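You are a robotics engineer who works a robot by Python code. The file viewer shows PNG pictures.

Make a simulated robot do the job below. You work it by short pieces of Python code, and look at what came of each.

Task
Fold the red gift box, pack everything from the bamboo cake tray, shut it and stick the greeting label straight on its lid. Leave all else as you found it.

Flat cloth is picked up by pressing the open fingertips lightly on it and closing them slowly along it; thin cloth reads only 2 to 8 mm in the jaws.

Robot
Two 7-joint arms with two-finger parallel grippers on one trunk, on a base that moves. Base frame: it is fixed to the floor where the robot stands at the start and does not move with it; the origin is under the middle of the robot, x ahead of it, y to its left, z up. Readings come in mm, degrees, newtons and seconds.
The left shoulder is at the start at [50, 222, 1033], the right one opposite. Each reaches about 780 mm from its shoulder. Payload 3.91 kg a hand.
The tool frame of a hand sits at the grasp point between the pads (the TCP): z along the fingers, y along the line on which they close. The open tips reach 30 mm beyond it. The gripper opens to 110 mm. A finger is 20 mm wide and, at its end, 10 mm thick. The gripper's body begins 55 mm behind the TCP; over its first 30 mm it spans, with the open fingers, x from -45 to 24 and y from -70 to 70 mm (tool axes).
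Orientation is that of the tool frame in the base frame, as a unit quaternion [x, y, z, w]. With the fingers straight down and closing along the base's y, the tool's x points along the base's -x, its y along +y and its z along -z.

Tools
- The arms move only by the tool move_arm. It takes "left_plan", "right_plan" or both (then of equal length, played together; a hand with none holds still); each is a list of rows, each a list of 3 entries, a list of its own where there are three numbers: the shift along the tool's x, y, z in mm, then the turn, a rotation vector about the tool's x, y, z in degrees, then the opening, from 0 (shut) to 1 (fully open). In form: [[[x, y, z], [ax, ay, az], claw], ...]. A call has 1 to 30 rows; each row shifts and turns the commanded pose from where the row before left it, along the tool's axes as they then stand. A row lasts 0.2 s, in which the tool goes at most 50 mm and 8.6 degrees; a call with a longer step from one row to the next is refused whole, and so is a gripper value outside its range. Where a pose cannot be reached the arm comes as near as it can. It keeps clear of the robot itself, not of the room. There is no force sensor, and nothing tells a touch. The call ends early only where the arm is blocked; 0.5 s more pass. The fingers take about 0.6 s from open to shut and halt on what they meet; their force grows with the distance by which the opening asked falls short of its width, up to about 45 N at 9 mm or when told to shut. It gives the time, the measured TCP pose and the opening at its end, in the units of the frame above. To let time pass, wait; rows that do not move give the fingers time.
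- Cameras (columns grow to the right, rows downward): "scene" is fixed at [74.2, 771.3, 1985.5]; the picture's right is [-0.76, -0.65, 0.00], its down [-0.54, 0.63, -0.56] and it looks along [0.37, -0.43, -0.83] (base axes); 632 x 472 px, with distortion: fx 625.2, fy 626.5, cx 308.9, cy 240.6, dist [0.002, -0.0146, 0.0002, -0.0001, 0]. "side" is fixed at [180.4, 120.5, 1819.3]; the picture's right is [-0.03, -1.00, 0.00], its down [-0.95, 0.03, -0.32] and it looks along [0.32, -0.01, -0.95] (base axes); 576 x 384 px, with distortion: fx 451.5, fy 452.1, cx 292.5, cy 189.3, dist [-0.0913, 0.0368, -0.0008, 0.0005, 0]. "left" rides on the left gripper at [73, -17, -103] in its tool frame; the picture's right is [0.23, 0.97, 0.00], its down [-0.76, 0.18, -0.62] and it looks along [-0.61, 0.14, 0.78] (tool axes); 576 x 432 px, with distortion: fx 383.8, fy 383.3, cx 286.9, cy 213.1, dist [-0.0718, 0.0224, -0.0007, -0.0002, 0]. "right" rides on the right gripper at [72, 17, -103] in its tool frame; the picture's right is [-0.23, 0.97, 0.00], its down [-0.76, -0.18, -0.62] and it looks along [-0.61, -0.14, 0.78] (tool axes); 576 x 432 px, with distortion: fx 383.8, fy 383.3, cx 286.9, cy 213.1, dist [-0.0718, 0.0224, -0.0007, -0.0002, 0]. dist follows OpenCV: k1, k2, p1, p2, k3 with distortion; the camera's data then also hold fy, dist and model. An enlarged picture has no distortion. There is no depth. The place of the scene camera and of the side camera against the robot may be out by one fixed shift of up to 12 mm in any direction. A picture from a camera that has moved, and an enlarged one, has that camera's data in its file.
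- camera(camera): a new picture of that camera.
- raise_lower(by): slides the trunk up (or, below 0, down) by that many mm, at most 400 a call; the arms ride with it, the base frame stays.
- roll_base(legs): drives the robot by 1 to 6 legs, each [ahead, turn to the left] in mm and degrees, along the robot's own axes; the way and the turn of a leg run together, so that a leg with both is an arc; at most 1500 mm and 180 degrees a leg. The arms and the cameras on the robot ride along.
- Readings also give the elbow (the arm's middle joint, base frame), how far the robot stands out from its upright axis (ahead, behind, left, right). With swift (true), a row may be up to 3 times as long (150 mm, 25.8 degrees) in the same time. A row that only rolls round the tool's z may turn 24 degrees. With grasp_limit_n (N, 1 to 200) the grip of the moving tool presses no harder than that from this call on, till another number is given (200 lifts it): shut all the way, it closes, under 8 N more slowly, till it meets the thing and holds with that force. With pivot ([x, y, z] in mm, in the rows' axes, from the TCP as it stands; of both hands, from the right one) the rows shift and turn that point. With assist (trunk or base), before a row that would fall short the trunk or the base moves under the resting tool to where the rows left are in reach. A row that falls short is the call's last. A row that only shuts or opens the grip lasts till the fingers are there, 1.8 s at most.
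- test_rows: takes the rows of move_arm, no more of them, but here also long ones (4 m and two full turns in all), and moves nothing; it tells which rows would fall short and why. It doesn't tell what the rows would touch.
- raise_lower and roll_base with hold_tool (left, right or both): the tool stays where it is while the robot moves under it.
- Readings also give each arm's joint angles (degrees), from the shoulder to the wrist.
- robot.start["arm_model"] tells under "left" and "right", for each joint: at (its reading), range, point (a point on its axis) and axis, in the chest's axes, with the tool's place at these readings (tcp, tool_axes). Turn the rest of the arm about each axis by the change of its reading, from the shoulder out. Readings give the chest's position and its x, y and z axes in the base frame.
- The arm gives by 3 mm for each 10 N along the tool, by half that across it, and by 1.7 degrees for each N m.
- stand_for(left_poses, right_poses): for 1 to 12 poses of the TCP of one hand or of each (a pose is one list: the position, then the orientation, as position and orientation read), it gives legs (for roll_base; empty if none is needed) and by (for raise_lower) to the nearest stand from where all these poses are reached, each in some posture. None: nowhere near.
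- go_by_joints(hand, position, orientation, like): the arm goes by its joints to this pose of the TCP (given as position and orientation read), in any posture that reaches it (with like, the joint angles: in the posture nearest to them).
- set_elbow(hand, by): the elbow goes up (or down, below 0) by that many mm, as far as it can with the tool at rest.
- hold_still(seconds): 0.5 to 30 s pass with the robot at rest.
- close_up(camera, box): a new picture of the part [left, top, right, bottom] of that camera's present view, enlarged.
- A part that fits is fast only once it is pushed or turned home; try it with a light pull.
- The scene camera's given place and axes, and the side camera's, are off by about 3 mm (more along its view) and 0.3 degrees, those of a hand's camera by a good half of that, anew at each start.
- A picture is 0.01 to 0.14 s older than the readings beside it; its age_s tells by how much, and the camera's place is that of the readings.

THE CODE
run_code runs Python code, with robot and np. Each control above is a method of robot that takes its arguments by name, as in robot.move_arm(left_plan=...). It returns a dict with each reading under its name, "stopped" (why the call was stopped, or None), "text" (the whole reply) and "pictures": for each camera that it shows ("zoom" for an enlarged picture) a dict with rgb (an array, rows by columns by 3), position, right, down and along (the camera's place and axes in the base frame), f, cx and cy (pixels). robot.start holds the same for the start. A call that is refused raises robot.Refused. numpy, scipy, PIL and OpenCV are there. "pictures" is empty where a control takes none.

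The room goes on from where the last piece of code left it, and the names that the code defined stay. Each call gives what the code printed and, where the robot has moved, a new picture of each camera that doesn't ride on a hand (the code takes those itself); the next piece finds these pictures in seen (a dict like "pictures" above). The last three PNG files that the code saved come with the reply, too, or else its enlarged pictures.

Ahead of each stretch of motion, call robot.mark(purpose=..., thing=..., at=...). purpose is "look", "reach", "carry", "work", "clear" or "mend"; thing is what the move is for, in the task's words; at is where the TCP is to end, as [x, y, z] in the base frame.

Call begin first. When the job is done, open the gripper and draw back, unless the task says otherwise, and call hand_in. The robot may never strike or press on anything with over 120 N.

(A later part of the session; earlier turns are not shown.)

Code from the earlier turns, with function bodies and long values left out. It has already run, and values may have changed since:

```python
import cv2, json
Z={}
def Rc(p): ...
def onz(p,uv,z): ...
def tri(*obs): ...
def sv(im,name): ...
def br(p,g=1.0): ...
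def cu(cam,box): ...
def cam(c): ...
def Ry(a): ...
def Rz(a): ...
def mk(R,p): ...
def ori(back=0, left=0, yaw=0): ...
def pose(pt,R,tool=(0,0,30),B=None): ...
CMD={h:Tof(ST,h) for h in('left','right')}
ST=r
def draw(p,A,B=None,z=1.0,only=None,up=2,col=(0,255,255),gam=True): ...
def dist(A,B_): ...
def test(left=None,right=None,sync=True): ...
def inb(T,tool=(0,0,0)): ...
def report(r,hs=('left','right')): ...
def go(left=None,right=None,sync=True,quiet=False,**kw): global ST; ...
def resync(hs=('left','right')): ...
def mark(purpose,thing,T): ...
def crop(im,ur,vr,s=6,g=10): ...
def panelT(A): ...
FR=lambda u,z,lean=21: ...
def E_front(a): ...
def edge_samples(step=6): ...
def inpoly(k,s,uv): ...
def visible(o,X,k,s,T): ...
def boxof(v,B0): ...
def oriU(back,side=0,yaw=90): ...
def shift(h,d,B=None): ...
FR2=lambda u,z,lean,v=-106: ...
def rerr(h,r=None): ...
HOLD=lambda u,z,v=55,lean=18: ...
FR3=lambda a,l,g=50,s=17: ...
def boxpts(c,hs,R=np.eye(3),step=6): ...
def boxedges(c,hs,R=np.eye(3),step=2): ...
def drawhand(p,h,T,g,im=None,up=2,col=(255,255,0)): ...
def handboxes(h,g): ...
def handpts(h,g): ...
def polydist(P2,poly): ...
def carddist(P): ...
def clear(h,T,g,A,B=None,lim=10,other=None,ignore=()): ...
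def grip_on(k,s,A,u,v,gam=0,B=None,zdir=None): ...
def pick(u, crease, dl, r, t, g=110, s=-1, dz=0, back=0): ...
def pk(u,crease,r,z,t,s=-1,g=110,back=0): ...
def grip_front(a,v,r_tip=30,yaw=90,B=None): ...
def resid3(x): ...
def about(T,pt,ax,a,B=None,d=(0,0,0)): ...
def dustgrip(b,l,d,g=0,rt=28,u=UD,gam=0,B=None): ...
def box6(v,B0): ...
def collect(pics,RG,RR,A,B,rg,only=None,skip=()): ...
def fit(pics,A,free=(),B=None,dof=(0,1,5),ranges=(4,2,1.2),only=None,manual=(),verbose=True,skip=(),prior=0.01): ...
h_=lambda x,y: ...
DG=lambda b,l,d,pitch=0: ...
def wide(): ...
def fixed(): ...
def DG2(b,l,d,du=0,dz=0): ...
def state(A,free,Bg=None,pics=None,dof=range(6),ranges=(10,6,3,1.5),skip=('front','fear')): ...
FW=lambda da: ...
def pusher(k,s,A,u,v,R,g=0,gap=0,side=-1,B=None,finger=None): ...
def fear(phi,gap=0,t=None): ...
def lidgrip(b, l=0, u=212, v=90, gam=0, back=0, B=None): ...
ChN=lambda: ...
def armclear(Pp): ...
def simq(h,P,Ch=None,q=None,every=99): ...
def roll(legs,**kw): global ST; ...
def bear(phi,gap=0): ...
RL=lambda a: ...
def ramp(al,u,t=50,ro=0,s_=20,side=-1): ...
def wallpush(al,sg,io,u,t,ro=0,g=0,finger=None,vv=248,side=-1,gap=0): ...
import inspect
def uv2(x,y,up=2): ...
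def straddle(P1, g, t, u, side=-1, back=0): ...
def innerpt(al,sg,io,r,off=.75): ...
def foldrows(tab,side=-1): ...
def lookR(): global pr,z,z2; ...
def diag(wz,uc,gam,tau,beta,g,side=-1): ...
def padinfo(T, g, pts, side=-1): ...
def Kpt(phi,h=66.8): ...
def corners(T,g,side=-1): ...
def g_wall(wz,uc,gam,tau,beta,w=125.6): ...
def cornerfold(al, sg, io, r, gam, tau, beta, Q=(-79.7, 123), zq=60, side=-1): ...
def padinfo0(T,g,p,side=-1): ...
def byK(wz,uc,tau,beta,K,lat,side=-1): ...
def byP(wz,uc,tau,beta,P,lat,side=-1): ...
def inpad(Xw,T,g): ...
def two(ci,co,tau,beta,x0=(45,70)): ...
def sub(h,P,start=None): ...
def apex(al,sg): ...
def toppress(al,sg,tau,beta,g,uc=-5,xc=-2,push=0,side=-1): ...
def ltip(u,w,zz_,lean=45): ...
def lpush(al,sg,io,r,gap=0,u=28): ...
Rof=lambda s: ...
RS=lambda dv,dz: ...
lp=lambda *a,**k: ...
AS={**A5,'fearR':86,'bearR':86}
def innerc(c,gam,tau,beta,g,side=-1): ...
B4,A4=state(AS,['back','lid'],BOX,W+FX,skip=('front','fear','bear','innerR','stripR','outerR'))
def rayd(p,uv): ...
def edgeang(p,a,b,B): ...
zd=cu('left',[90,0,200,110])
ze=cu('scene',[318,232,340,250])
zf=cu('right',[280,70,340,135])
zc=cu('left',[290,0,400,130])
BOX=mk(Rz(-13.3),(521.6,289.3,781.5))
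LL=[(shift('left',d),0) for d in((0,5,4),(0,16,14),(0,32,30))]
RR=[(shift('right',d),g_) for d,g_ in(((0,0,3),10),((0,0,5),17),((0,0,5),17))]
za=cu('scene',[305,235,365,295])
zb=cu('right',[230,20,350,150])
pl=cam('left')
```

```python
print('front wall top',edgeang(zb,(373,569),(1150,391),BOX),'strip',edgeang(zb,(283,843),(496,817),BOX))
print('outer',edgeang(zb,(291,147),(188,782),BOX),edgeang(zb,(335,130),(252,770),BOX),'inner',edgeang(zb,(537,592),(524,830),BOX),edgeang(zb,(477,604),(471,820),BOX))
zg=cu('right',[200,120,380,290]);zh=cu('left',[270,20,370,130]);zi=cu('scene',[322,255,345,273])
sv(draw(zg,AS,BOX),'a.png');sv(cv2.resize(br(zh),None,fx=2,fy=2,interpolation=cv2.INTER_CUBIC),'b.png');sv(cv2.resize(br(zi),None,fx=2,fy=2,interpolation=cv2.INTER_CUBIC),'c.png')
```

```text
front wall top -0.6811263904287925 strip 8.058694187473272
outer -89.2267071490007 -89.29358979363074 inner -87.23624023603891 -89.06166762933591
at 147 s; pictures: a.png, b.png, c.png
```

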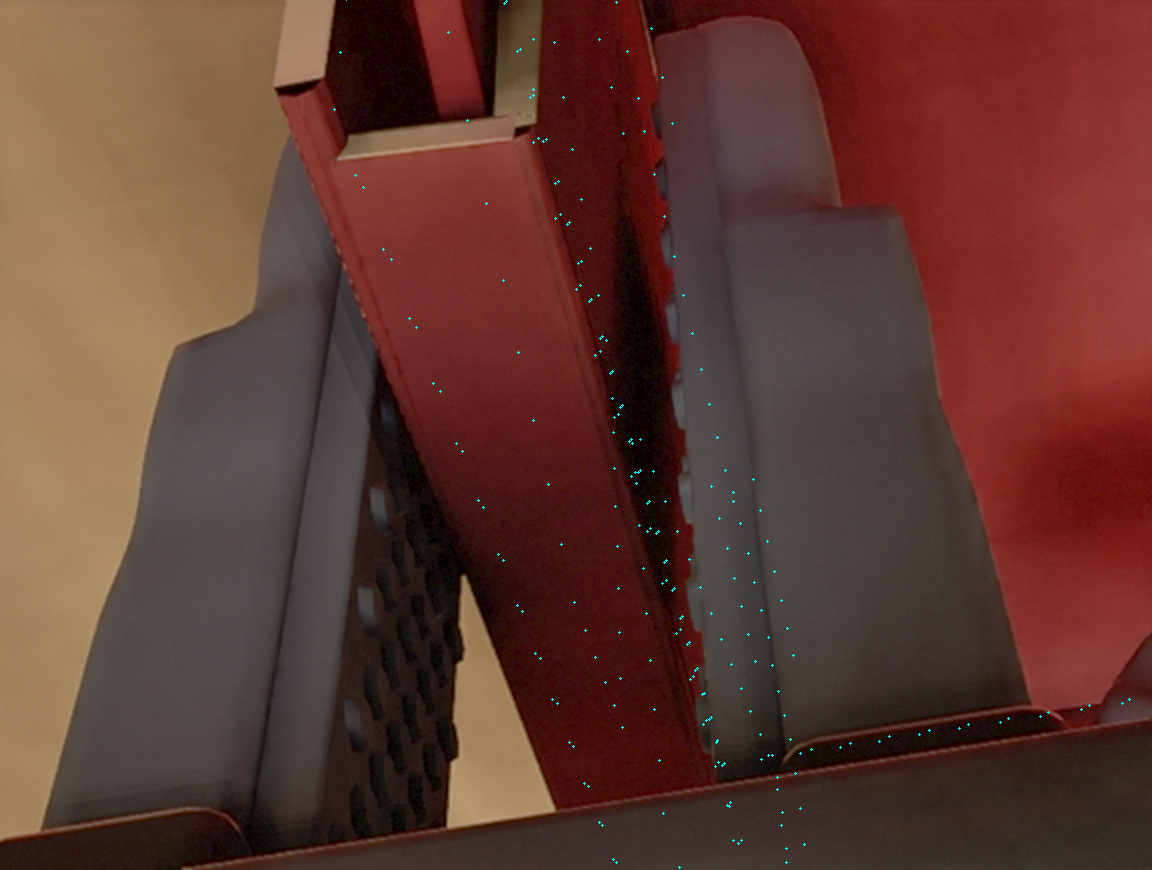

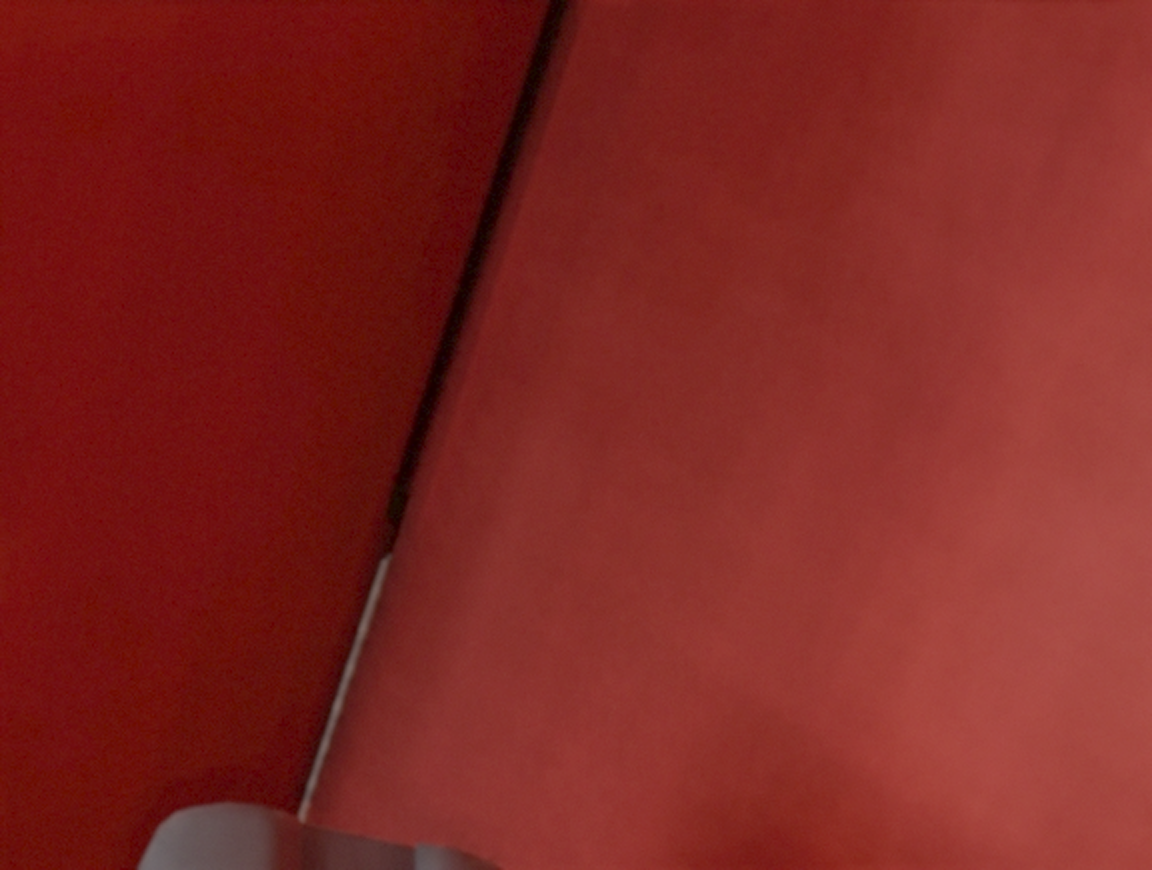

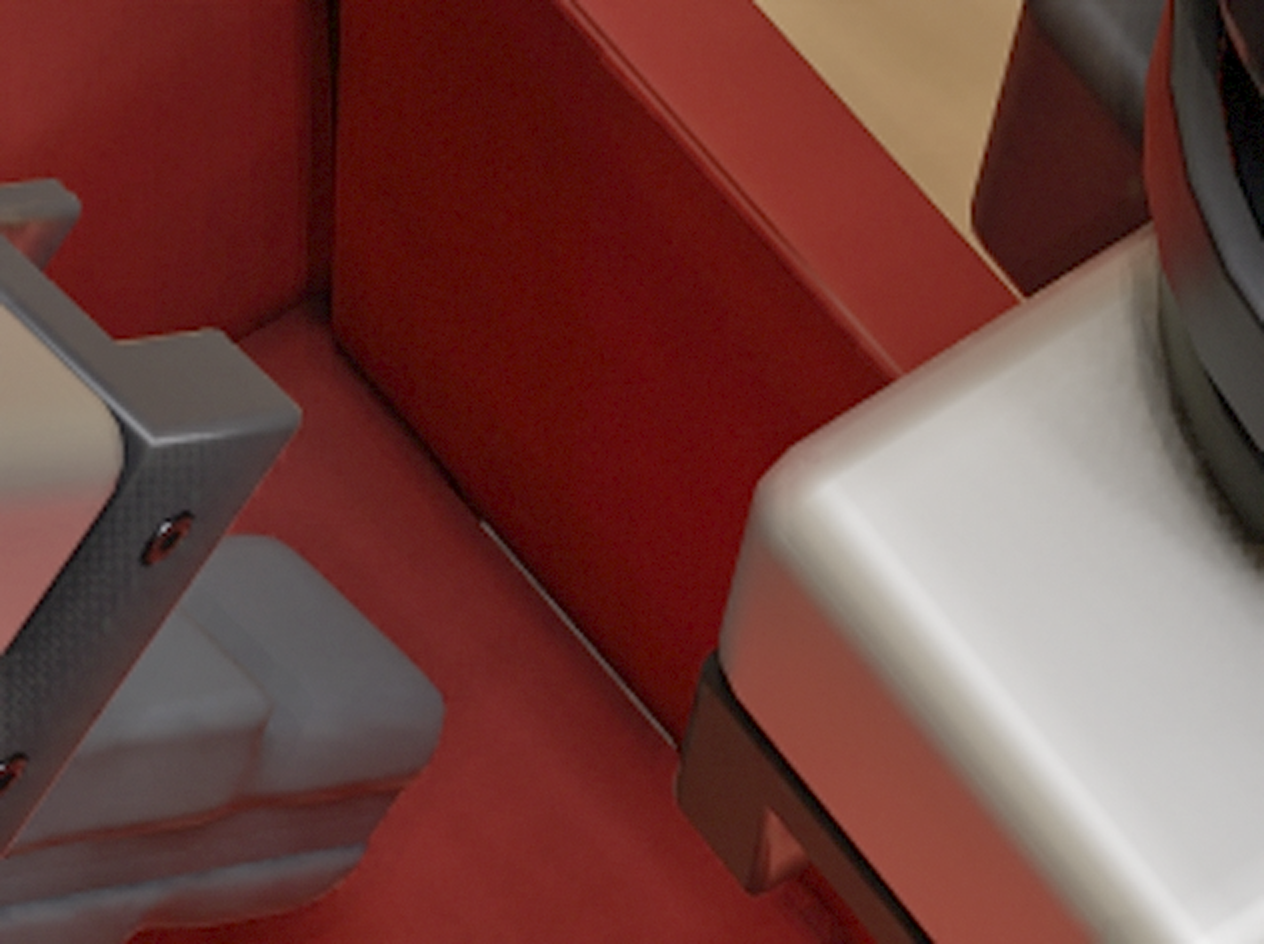

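```python
Rl=ori(3,52)
LL=[(pose(p,Rl),0) for p in((28,-86,60),(29,-98,80),(30,-113,86),(30,-122,82),(30,-123,77.5),(30,-124,74),(30,-125,71.5))]
for Tl,_ in LL: print(np.round(dist(CMD['left'],Tl),1),clear('left',Tl,0,{**AS,'stripR':82,'innerR':98,'back':84},lim=8,other=('right',CMD['right'],17)))
print(test(left=LL,sync=False))
```

```text
[20.6  5.9] {}
[43.6  5.9] {}
[56.5  5.9] {}
[59.3  5.9] {'tip+1>bearR': 7.0, 'tip+1>stripR': 1.8, 'tip+1>innerR': 2.6, 'rail>otherhand': 4.6, 'cam>otherhand': 2.3}
[57.   5.9] {'tip+1>bearR': 3.6, 'tip+1>outerR': 4.5, 'tip-1>outerR': 7.1, 'tip+1>stripR': 0.5, 'tip-1>stripR': 6.2, 'tip+1>innerR': 1.2, 'rail>otherhand': 4.1, 'cam>otherhand': -0.1}
[55.6  5.9] {'tip+1>bearR': 1.5, 'tip-1>bearR': 5.7, 'tip+1>outerR': 2.2, 'tip-1>outerR': 3.6, 'tip+1>stripR': 0.0, 'tip-1>stripR': 2.9, 'tip+1>innerR': 0.0, 'tip-1>innerR': 7.4, 'rail>otherhand': 2.9, 'cam>otherhand': -1.4}
[55.   5.9] {'tip+1>bearR': 0.0, 'tip-1>bearR': 4.3, 'tip+1>outerR': 1.2, 'tip-1>outerR': 1.2, 'tip+1>stripR': 0.0, 'tip-1>stripR': 0.9, 'tip+1>innerR': 0.0, 'tip-1>innerR': 6.3, 'rail>otherhand': 2.3, 'cam>otherhand': -2.0}
7 rows: every row is in reach
at 147 s; pictures: scene, side
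```

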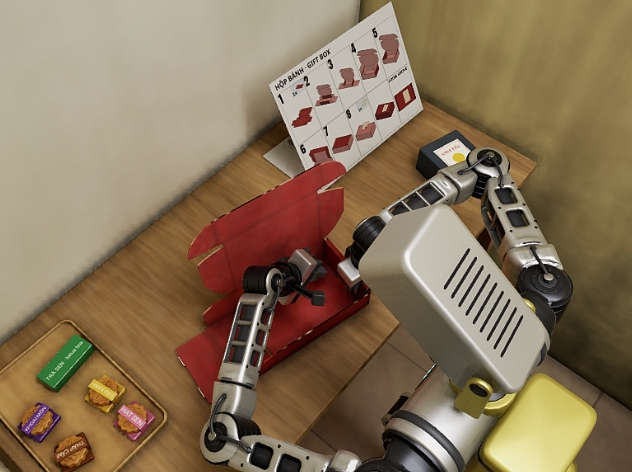

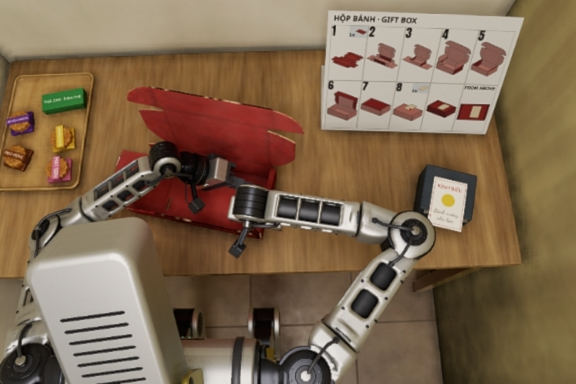

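```python
mark('work','top of the right side wall',LL[-1][0])
r=go(left=LL,sync=False)
zb=cu('right',[220,40,340,170]);zh=cu('scene',[335,275,365,298]);pl=cam('left')
sv(draw(zb,AS,BOX),'a.png');sv(cv2.resize(br(zh),None,fx=2,fy=2,interpolation=cv2.INTER_CUBIC),'b.png');sv(draw(pl,AS,BOX),'c.png')
```

```text
stopped None t 148.3 chest [84.1, 325.9, 1035.3] out [516.0, 293.0, 321.0, 472.0]
  left tip(box) [  29.6 -123.7   77.8] meas-cmd(box) [-0.6  1.3  6.3] ang 0.4 w 0.2 q [  65    9  -63   82  -88   64 -131] elbow [409.6, 573.7, 918.7]
  right tip(box) [ -43.  -120.8   29.4] meas-cmd(box) [-0.2 -1.  -0.6] ang 0.2 w 17.1 q [ 85  44 -86 124 -99  93 -87] elbow [358.2, -89.9, 1013.7]
at 148 s; pictures: scene, side, a.png, b.png, c.png
```

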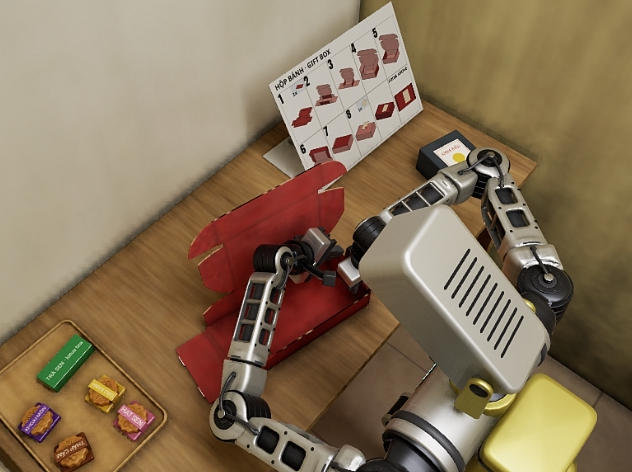

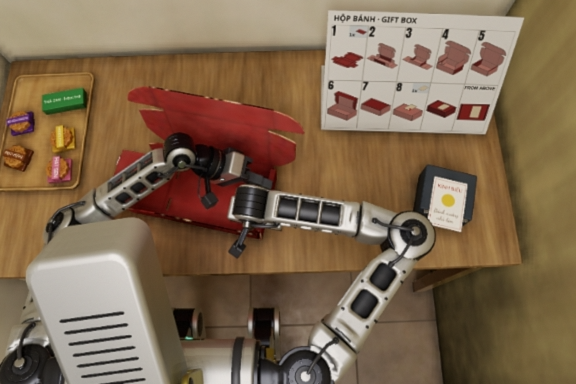

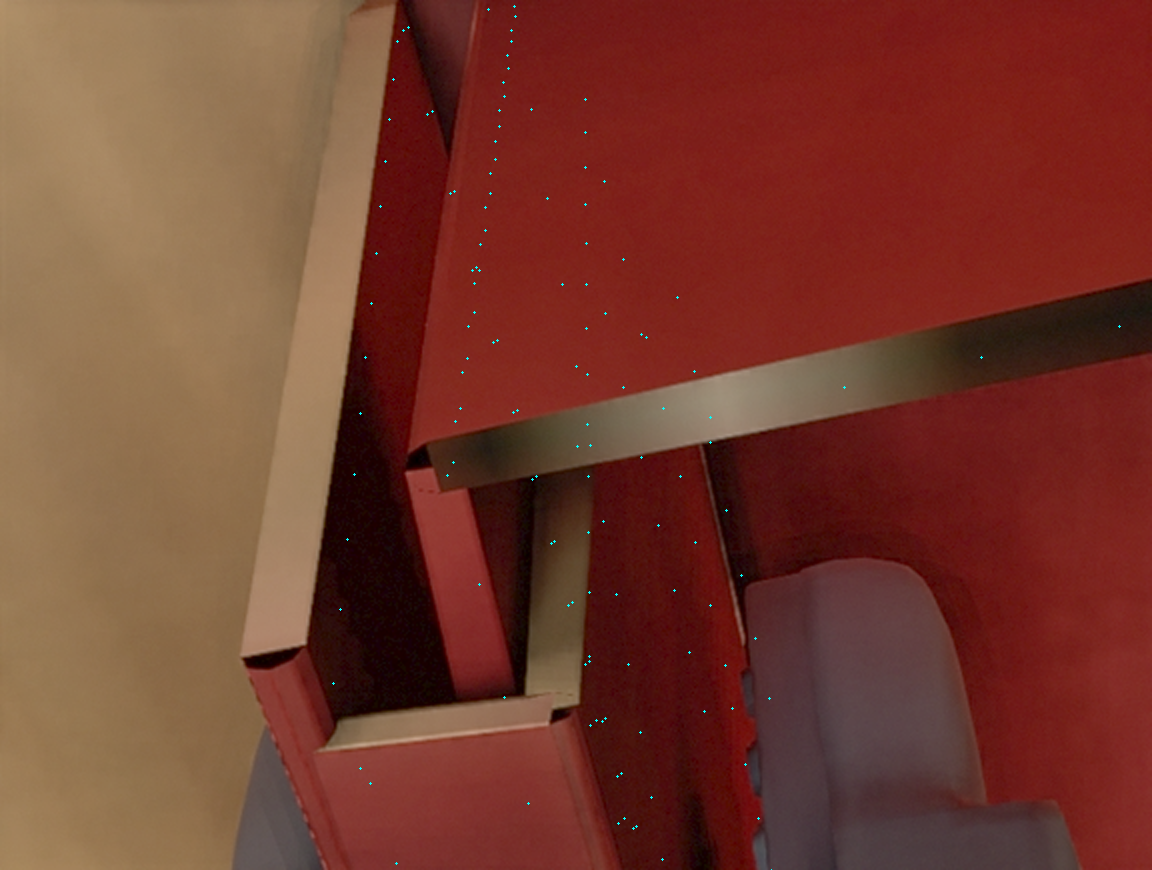

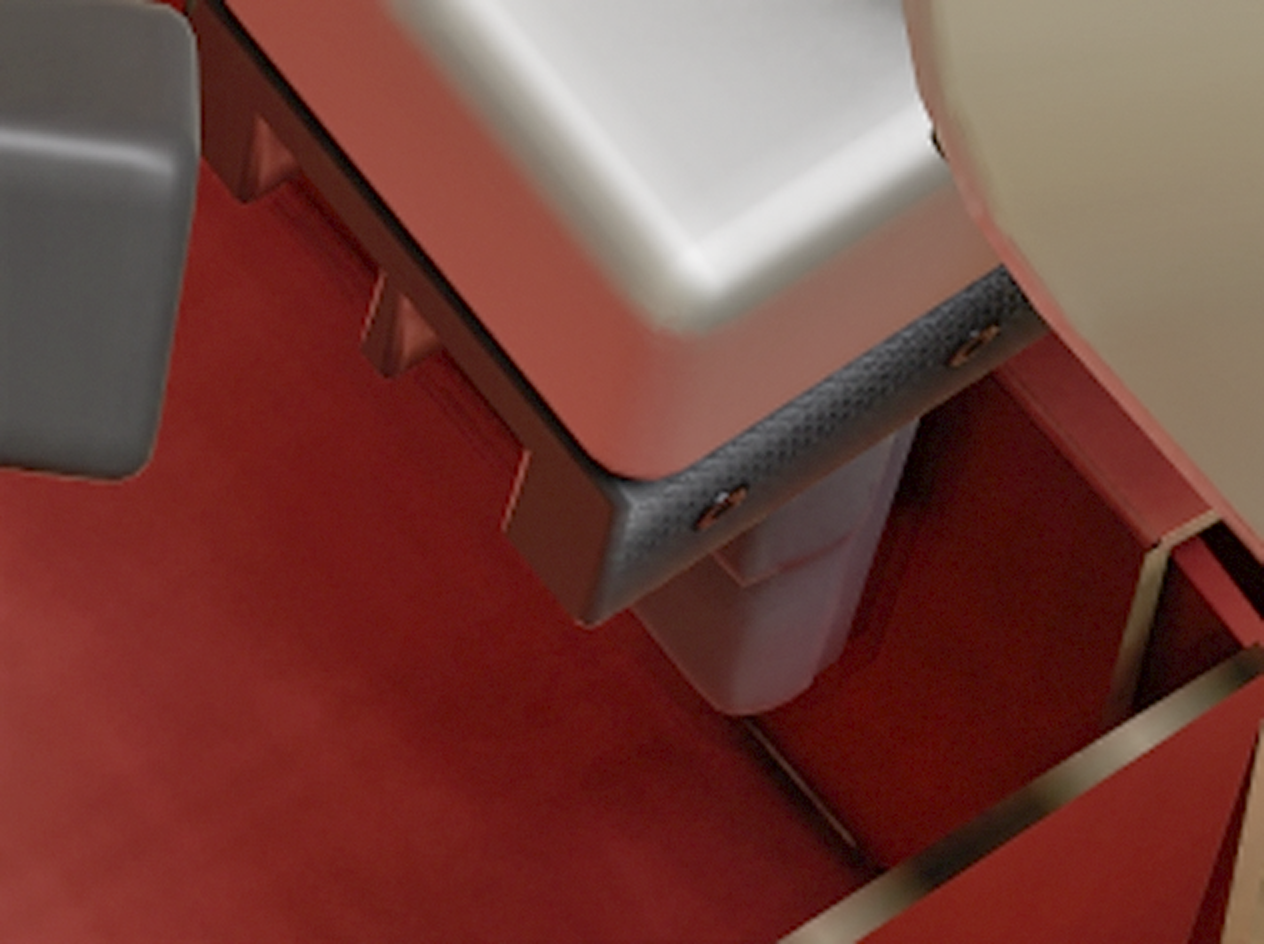

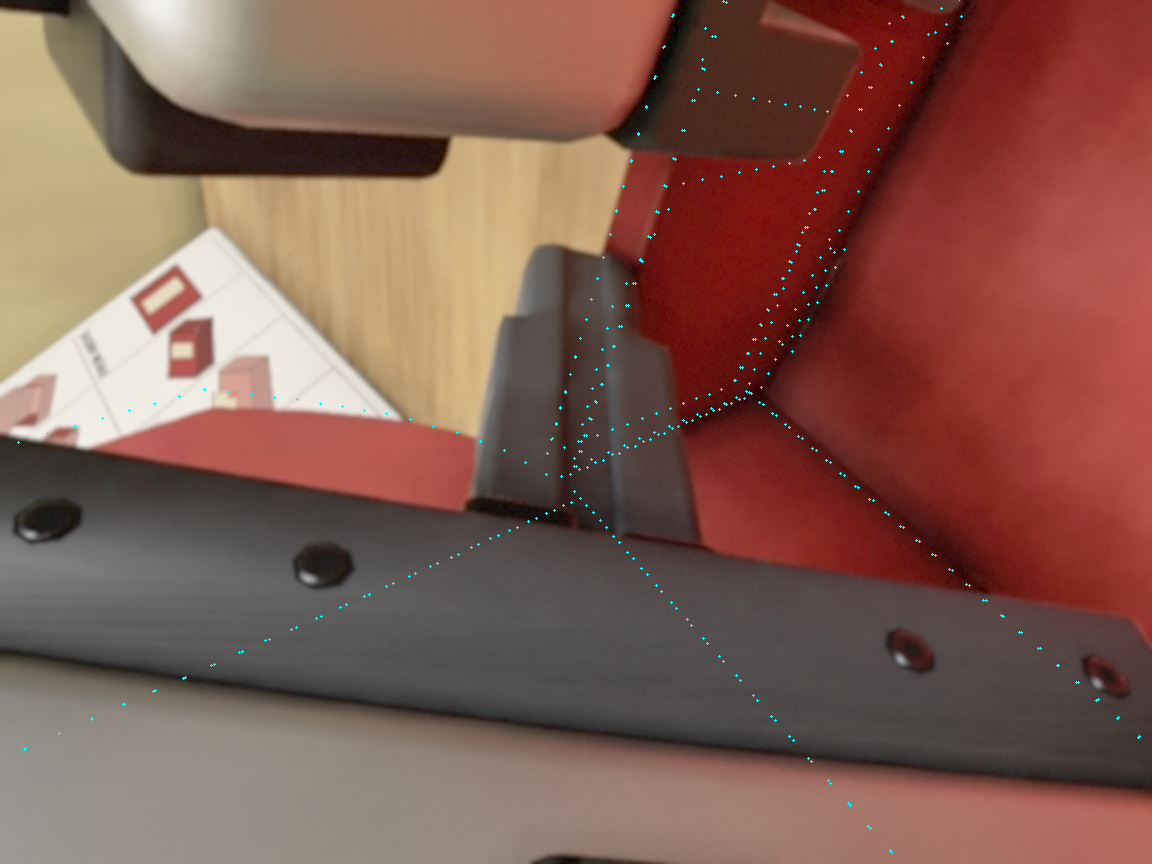

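```python
print('strip',edgeang(zb,(320,752),(550,724),BOX),edgeang(zb,(337,719),(552,697),BOX))
LL=[(shift('left',d),0) for d in((0,0,0),(0,-.3,-1.2),(0,-.7,-2.5))]
RR=[(CMD['right'],11.3)]*3
mark('work','right side wall of the red gift box',LL[-1][0])
r=go(left=LL,right=RR,sync=False)
zb=cu('right',[220,40,340,170]);zh=cu('scene',[335,275,365,298]);pl=cam('left')
sv(draw(zb,AS,BOX),'a.png');sv(cv2.resize(br(zh),None,fx=2,fy=2,interpolation=cv2.INTER_CUBIC),'b.png')
```

```text
strip 7.738792868424456 9.789431515398476
stopped None t 149.3 chest [82.9, 325.0, 1035.6] out [516.0, 293.0, 322.0, 473.0]
  left tip(box) [  28.6 -123.4   75.9] meas-cmd(box) [-1.4  2.4  6.7] ang 0.6 w 0.2 q [  65    9  -63   82  -88   64 -132] elbow [410.7, 573.3, 916.9]
  right tip(box) [ -43.1 -121.3   29.3] meas-cmd(box) [-0.3 -1.5 -0.7] ang 0.4 w 12.6 q [ 85  44 -86 124 -99  93 -87] elbow [358.2, -89.9, 1013.7]
at 149 s; pictures: scene, side, a.png, b.png
```

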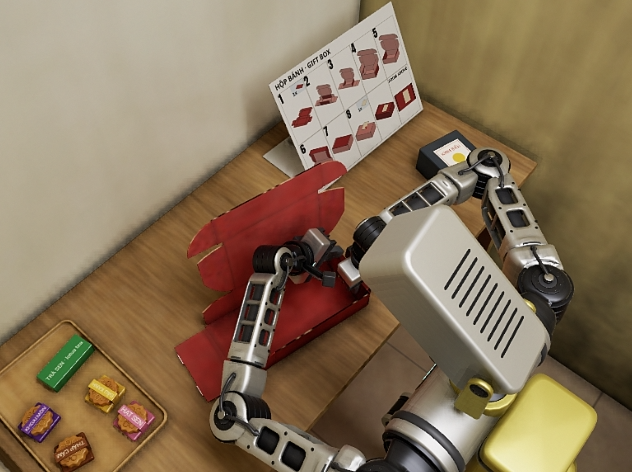

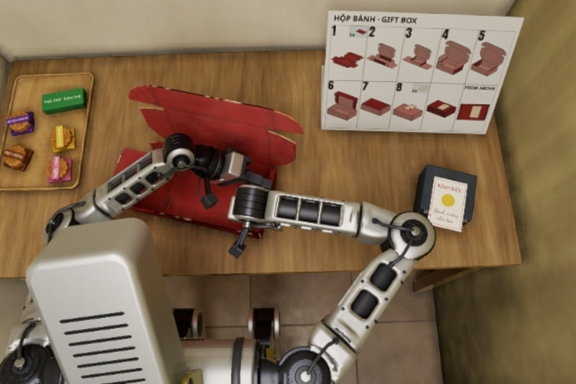

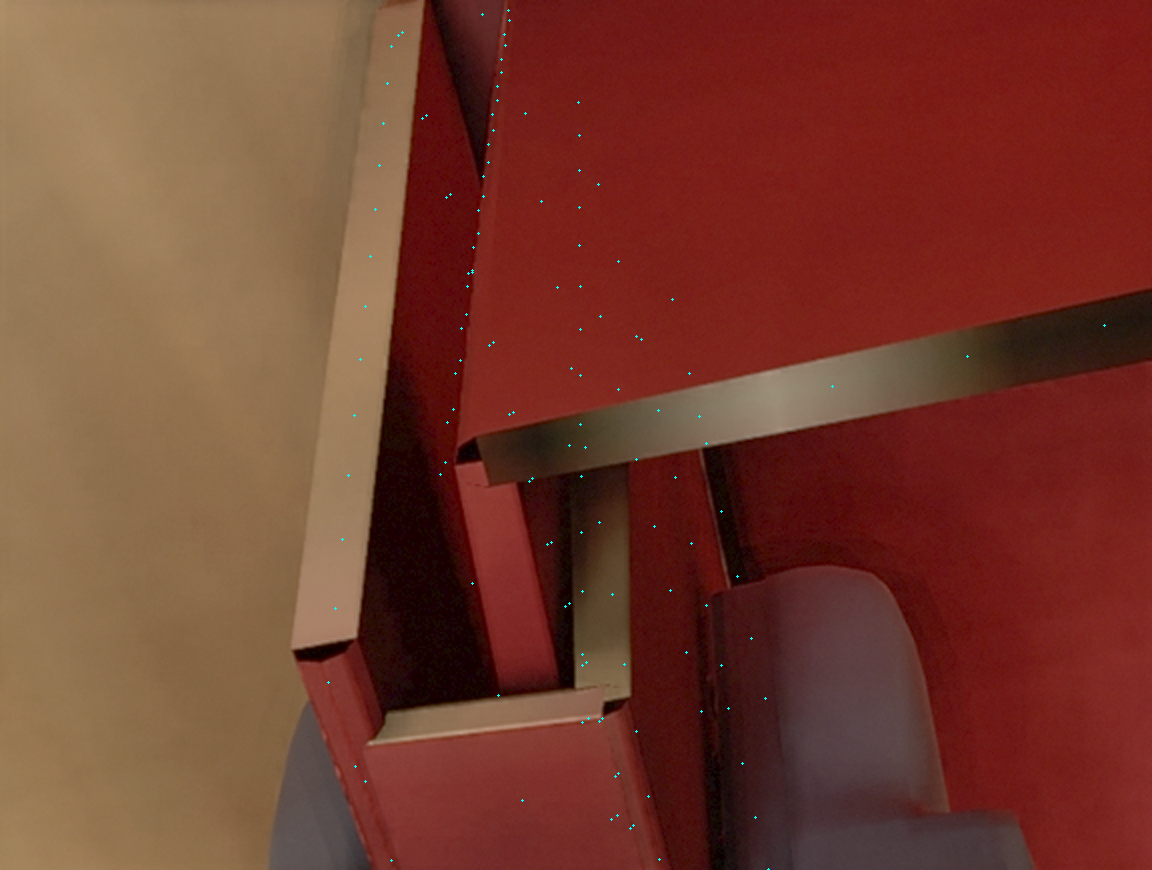

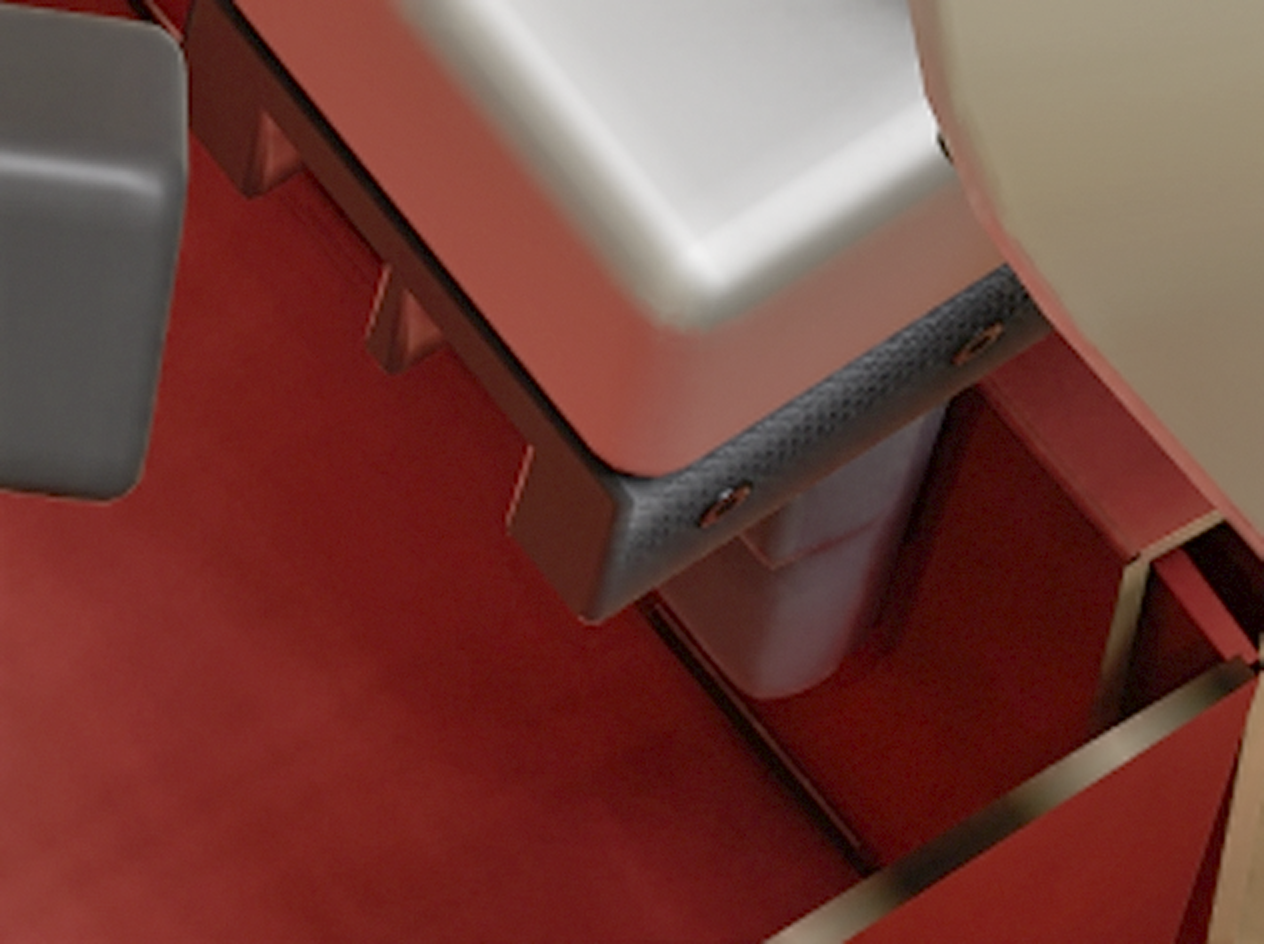

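```python
Z['tray_sc2']=cu('scene',[0,330,170,457]);Z['tray_sd2']=cu('side',[0,75,120,195])
Z['tray_sc3']=cu('scene',[0,380,122,471]);Z['tray_sc4']=cu('scene',[70,360,170,450])
for k in('tray_sc2','tray_sd2'): sv(cv2.resize(br(Z[k]),None,fx=2,fy=2,interpolation=cv2.INTER_CUBIC),k+'.png');print(Z[k]['rgb'].shape)
W=wide();FX=fixed()
B4,A4=state({**AS,'stripR':82,'innerR':98},['back','lid'],BOX,W+FX,skip=('front','fear','bear','innerR','stripR','outerR'))
sv(draw(W[1],A4,B4),'c.png')
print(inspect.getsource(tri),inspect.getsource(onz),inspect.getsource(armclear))
```

```text
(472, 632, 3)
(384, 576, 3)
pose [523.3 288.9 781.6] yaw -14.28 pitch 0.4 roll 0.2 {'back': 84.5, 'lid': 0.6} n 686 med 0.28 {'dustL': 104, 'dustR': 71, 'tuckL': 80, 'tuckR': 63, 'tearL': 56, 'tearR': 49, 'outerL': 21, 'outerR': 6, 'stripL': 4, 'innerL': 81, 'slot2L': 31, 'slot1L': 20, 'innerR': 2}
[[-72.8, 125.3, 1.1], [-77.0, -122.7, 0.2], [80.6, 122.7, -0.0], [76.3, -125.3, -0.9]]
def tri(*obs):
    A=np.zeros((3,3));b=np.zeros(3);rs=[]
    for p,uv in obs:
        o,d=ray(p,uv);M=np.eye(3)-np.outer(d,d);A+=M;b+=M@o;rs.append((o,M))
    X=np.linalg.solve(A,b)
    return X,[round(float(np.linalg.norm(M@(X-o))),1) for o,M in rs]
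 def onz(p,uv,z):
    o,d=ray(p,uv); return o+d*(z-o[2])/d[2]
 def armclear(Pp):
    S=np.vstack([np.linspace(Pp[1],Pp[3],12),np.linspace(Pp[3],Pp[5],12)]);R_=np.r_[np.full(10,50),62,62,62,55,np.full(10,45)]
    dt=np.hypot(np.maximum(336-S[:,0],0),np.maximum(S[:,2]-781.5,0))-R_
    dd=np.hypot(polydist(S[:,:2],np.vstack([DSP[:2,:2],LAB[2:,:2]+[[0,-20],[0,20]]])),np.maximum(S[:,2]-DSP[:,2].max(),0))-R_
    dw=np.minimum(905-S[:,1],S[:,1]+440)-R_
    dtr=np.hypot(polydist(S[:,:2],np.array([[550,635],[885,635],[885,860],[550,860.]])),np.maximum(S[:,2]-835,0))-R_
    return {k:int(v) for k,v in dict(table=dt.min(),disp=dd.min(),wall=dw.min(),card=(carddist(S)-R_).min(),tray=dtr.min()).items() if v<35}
at 149 s; pictures: tray_sc2.png, tray_sd2.png, c.png
```

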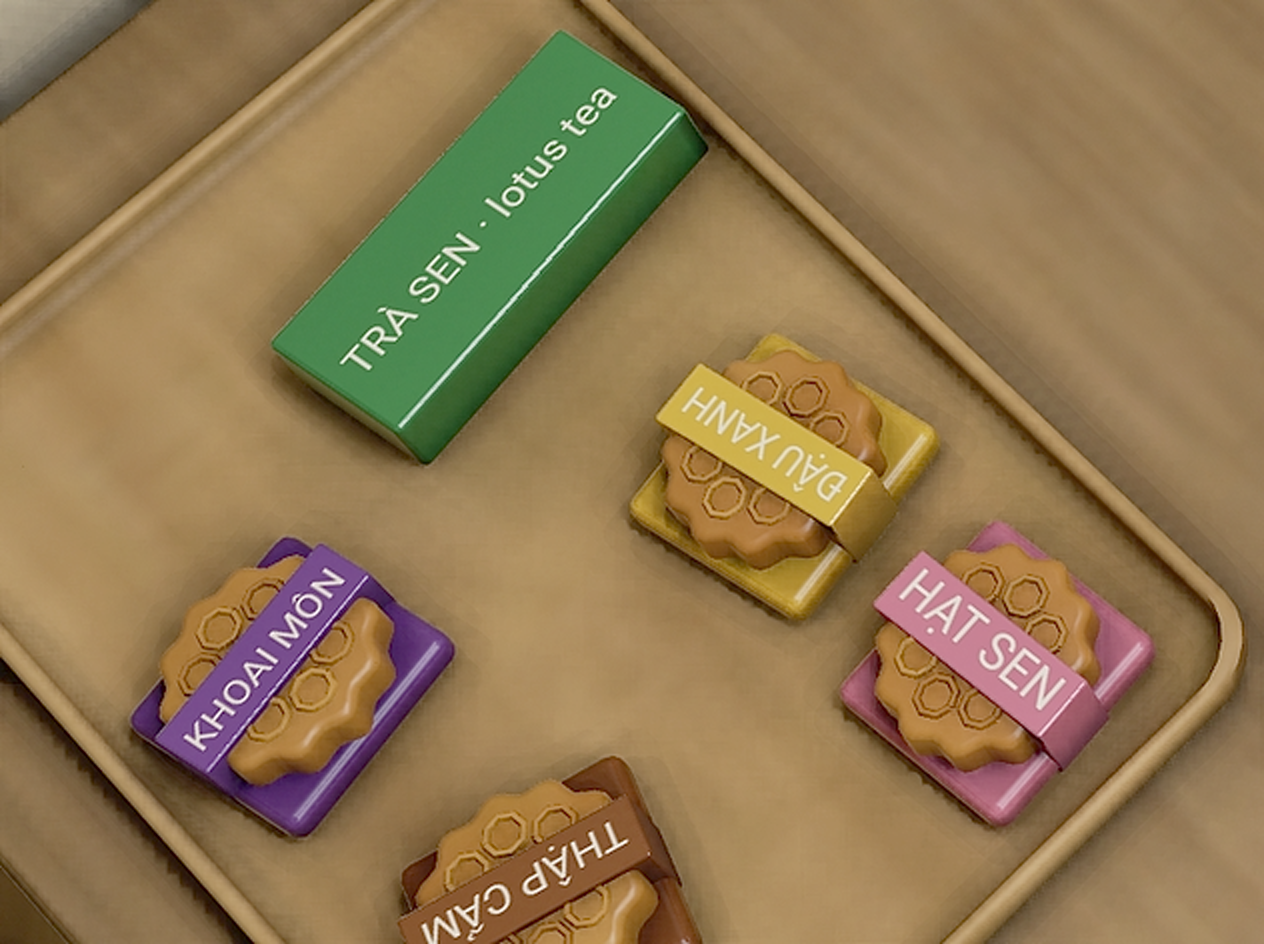

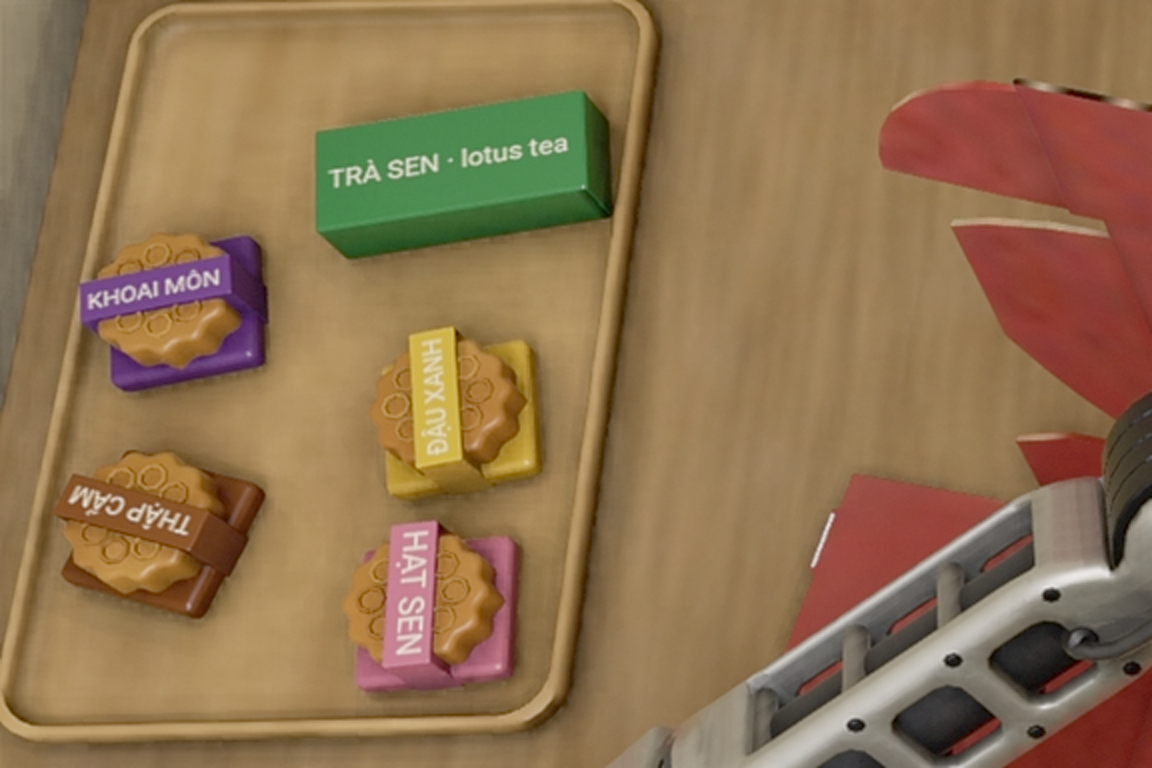

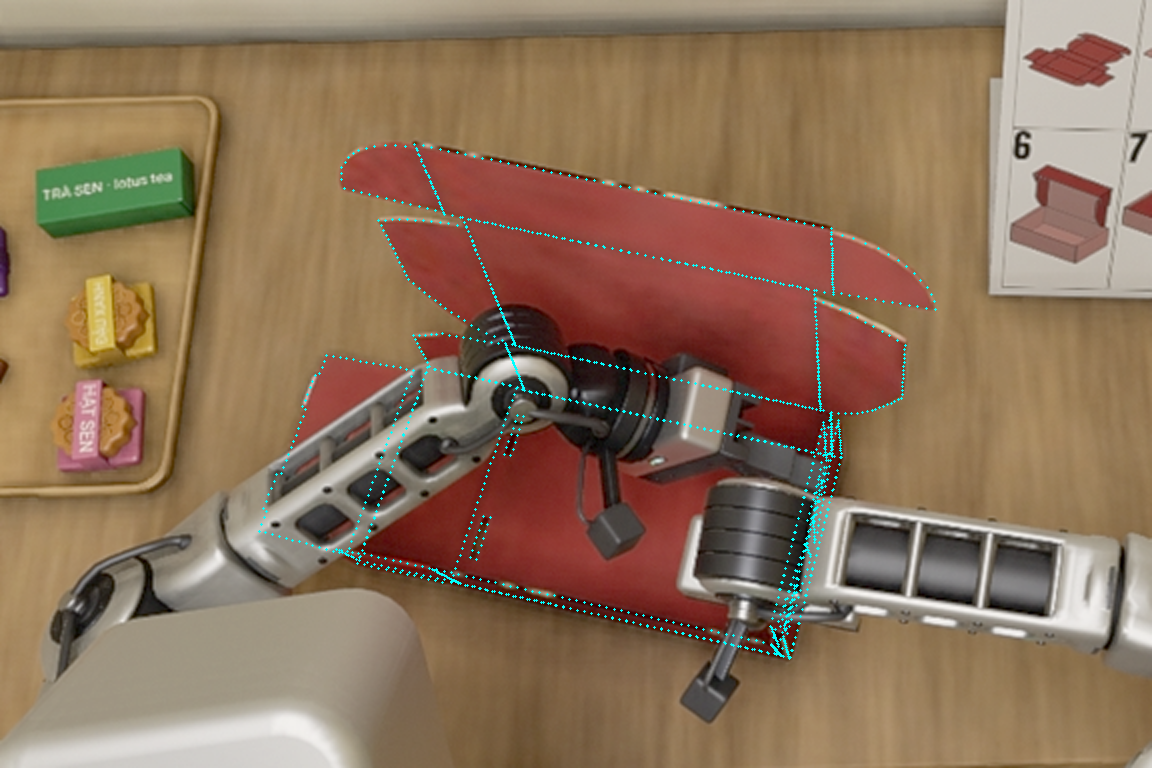

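```python
a_,b_=Z['tray_sc2'],Z['tray_sd2']
OBJ={'tea':[((561,31),(584,92)),((685,110),(588,187)),((399,431),(317,230)),((273,346),(316,132)),((707,150),(611,214)),((428,464),(348,258))],
 'yellow':[((657,417),(409,332)),((699,364),(455,327)),((872,470),(462,461)),((832,526),(416,467)),((858,562),(484,490)),((893,513),(None))][:5],
 'pink':[((874,602),(391,524)),((921,552),(438,521)),((1087,686),(432,664)),((1041,738),(382,667))],
 'purple':[((156,737),(81,286)),((322,545),(229,255)),((369,577),(231,290)),((206,772),(82,323))],
 'brown':[((629,795),(213,514)),((650,852),(192,551)),((399,921),(72,474))]}
OP={}
for k,L in OBJ.items():
    OP[k]=[]
    for ua,ub in L:
        X,e=tri((a_,uv2(*ua)),(b_,uv2(*ub)));OP[k].append(X);print(k,X.round(1),e)
    OP[k]=np.array(OP[k])
for nm,ua,ub in [('yel plate nr',(934,440),(537,470)),('yel plate nl',(802,612),(397,494)),('pink nr',(1148,652),(509,674)),('pink nl',(1000,820),(361,686)),('purp nr',(450,655),(262,358)),('purp nl',(302,828),(121,386)),('rim nr',(1225,660),(545,712))]:
    X,e=tri((a_,uv2(*ua)),(b_,uv2(*ub)));print(nm,X.round(1),e)
```

```text
tea [823.9 651.9 809.2] [0.3, 0.3]
tea [778.6 644.4 809.5] [0.1, 0.1]
tea [761.3 751.8 809.9] [0.1, 0.1]
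tea [806.9 759.5 809.6] [0.3, 0.3]
tea [778.9 645.4 785.8] [0.5, 0.5]
tea [761.6 751.9 786. ] [0.1, 0.1]
yellow [711.2 705.  814.1] [0.6, 0.6]
yellow [714.9 688.3 812. ] [0.2, 0.2]
yellow [656.2 677.1 812.6] [0.7, 0.7]
yellow [652.5 693.7 814.1] [0.2, 0.2]
yellow [663.8 692.3 765. ] [0.7, 0.7]
pink [628.1 699.6 814.6] [0.2, 0.2]
pink [630.2 682.9 812.1] [0.0, 0.0]
pink [571.3 677.7 810.2] [0.1, 0.1]
pink [568.7 694.5 814.1] [0.3, 0.3]
purple [737.7 841.1 813. ] [0.8, 0.8]
purple [749.1 783.6 812.9] [0.2, 0.2]
purple [733.5 780.7 811.9] [0.3, 0.3]
purple [721.2 838.  812.2] [0.6, 0.6]
brown [636.2 771.7 811.7] [0.4, 0.4]
brown [620.7 777.1 811.8] [0.4, 0.4]
brown [653.5 828.4 813.8] [0.1, 0.1]
yel plate nr [661.8 659.  789.8] [0.4, 0.4]
yel plate nl [651.  712.3 791.9] [0.3, 0.3]
pink nr [575.3 659.5 787.6] [0.4, 0.4]
pink nl [569.2 713.7 792.8] [0.2, 0.2]
purp nr [715.3 779.7 785.9] [1.1, 1.1]
purp nl [702.6 831.6 791.4] [0.0, 0.0]
rim nr [561.6 647.  780.3] [0.3, 0.3]
at 149 s; pictures: none, as the robot has not moved
```

```python
BOX=B4.copy()
W=wide();FX=fixed()
sv(draw(W[0],AS,BOX),'a.png');sv(draw(W[1],AS,BOX),'b.png')
p=cam('scene');sv(cv2.resize(br(p),None,fx=2,fy=2,interpolation=cv2.INTER_CUBIC),'c.png')
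print(AS);print(ST['text'])
```

```text
{'front': 83, 'back': np.float64(86.77032186142554), 'dustR': 11.3, 'dustL': 1.0, 'fearR': 86, 'lid': np.float64(0.4497880401924629), 'bearR': 86, 'outerR': 90, 'stripR': 90, 'innerR': 90}
clock: 149.3
left_position: [525.0, 186.1, 875.6]
left_orientation: [0.095, 0.891, -0.442, -0.026]
left_width: 0.2
left_joint angles: [64.7, 9.4, -62.7, 82.5, -87.8, 64.3, -131.7]
left_elbow: [410.7, 573.3, 916.9]
right_position: [448.3, 182.1, 840.6]
right_orientation: [0.117, 0.991, -0.008, 0.059]
right_width: 12.6
right_joint angles: [85.1, 43.5, -85.9, 124.3, -99.3, 93.0, -87.0]
right_elbow: [358.2, -89.9, 1013.7]
left joints allow a turn about the tool's z of: [40.0, -300.0]
right joints allow a turn about the tool's z of: [260.0, -80.0]
trunk travel left (down, up): [-274.0, 209.0]
robot x, y, heading: [82.0, 325.6, -0.8]
stands out: [516.0, 293.0, 322.0, 473.0]
chest position: [82.9, 325.0, 1035.6]
chest axes: [[0.9999, -0.0117, 0.001], [0.0117, 0.9999, -0.0004], [-0.001, 0.0004, 1.0]]
at 149 s; pictures: a.png, b.png, c.png
```

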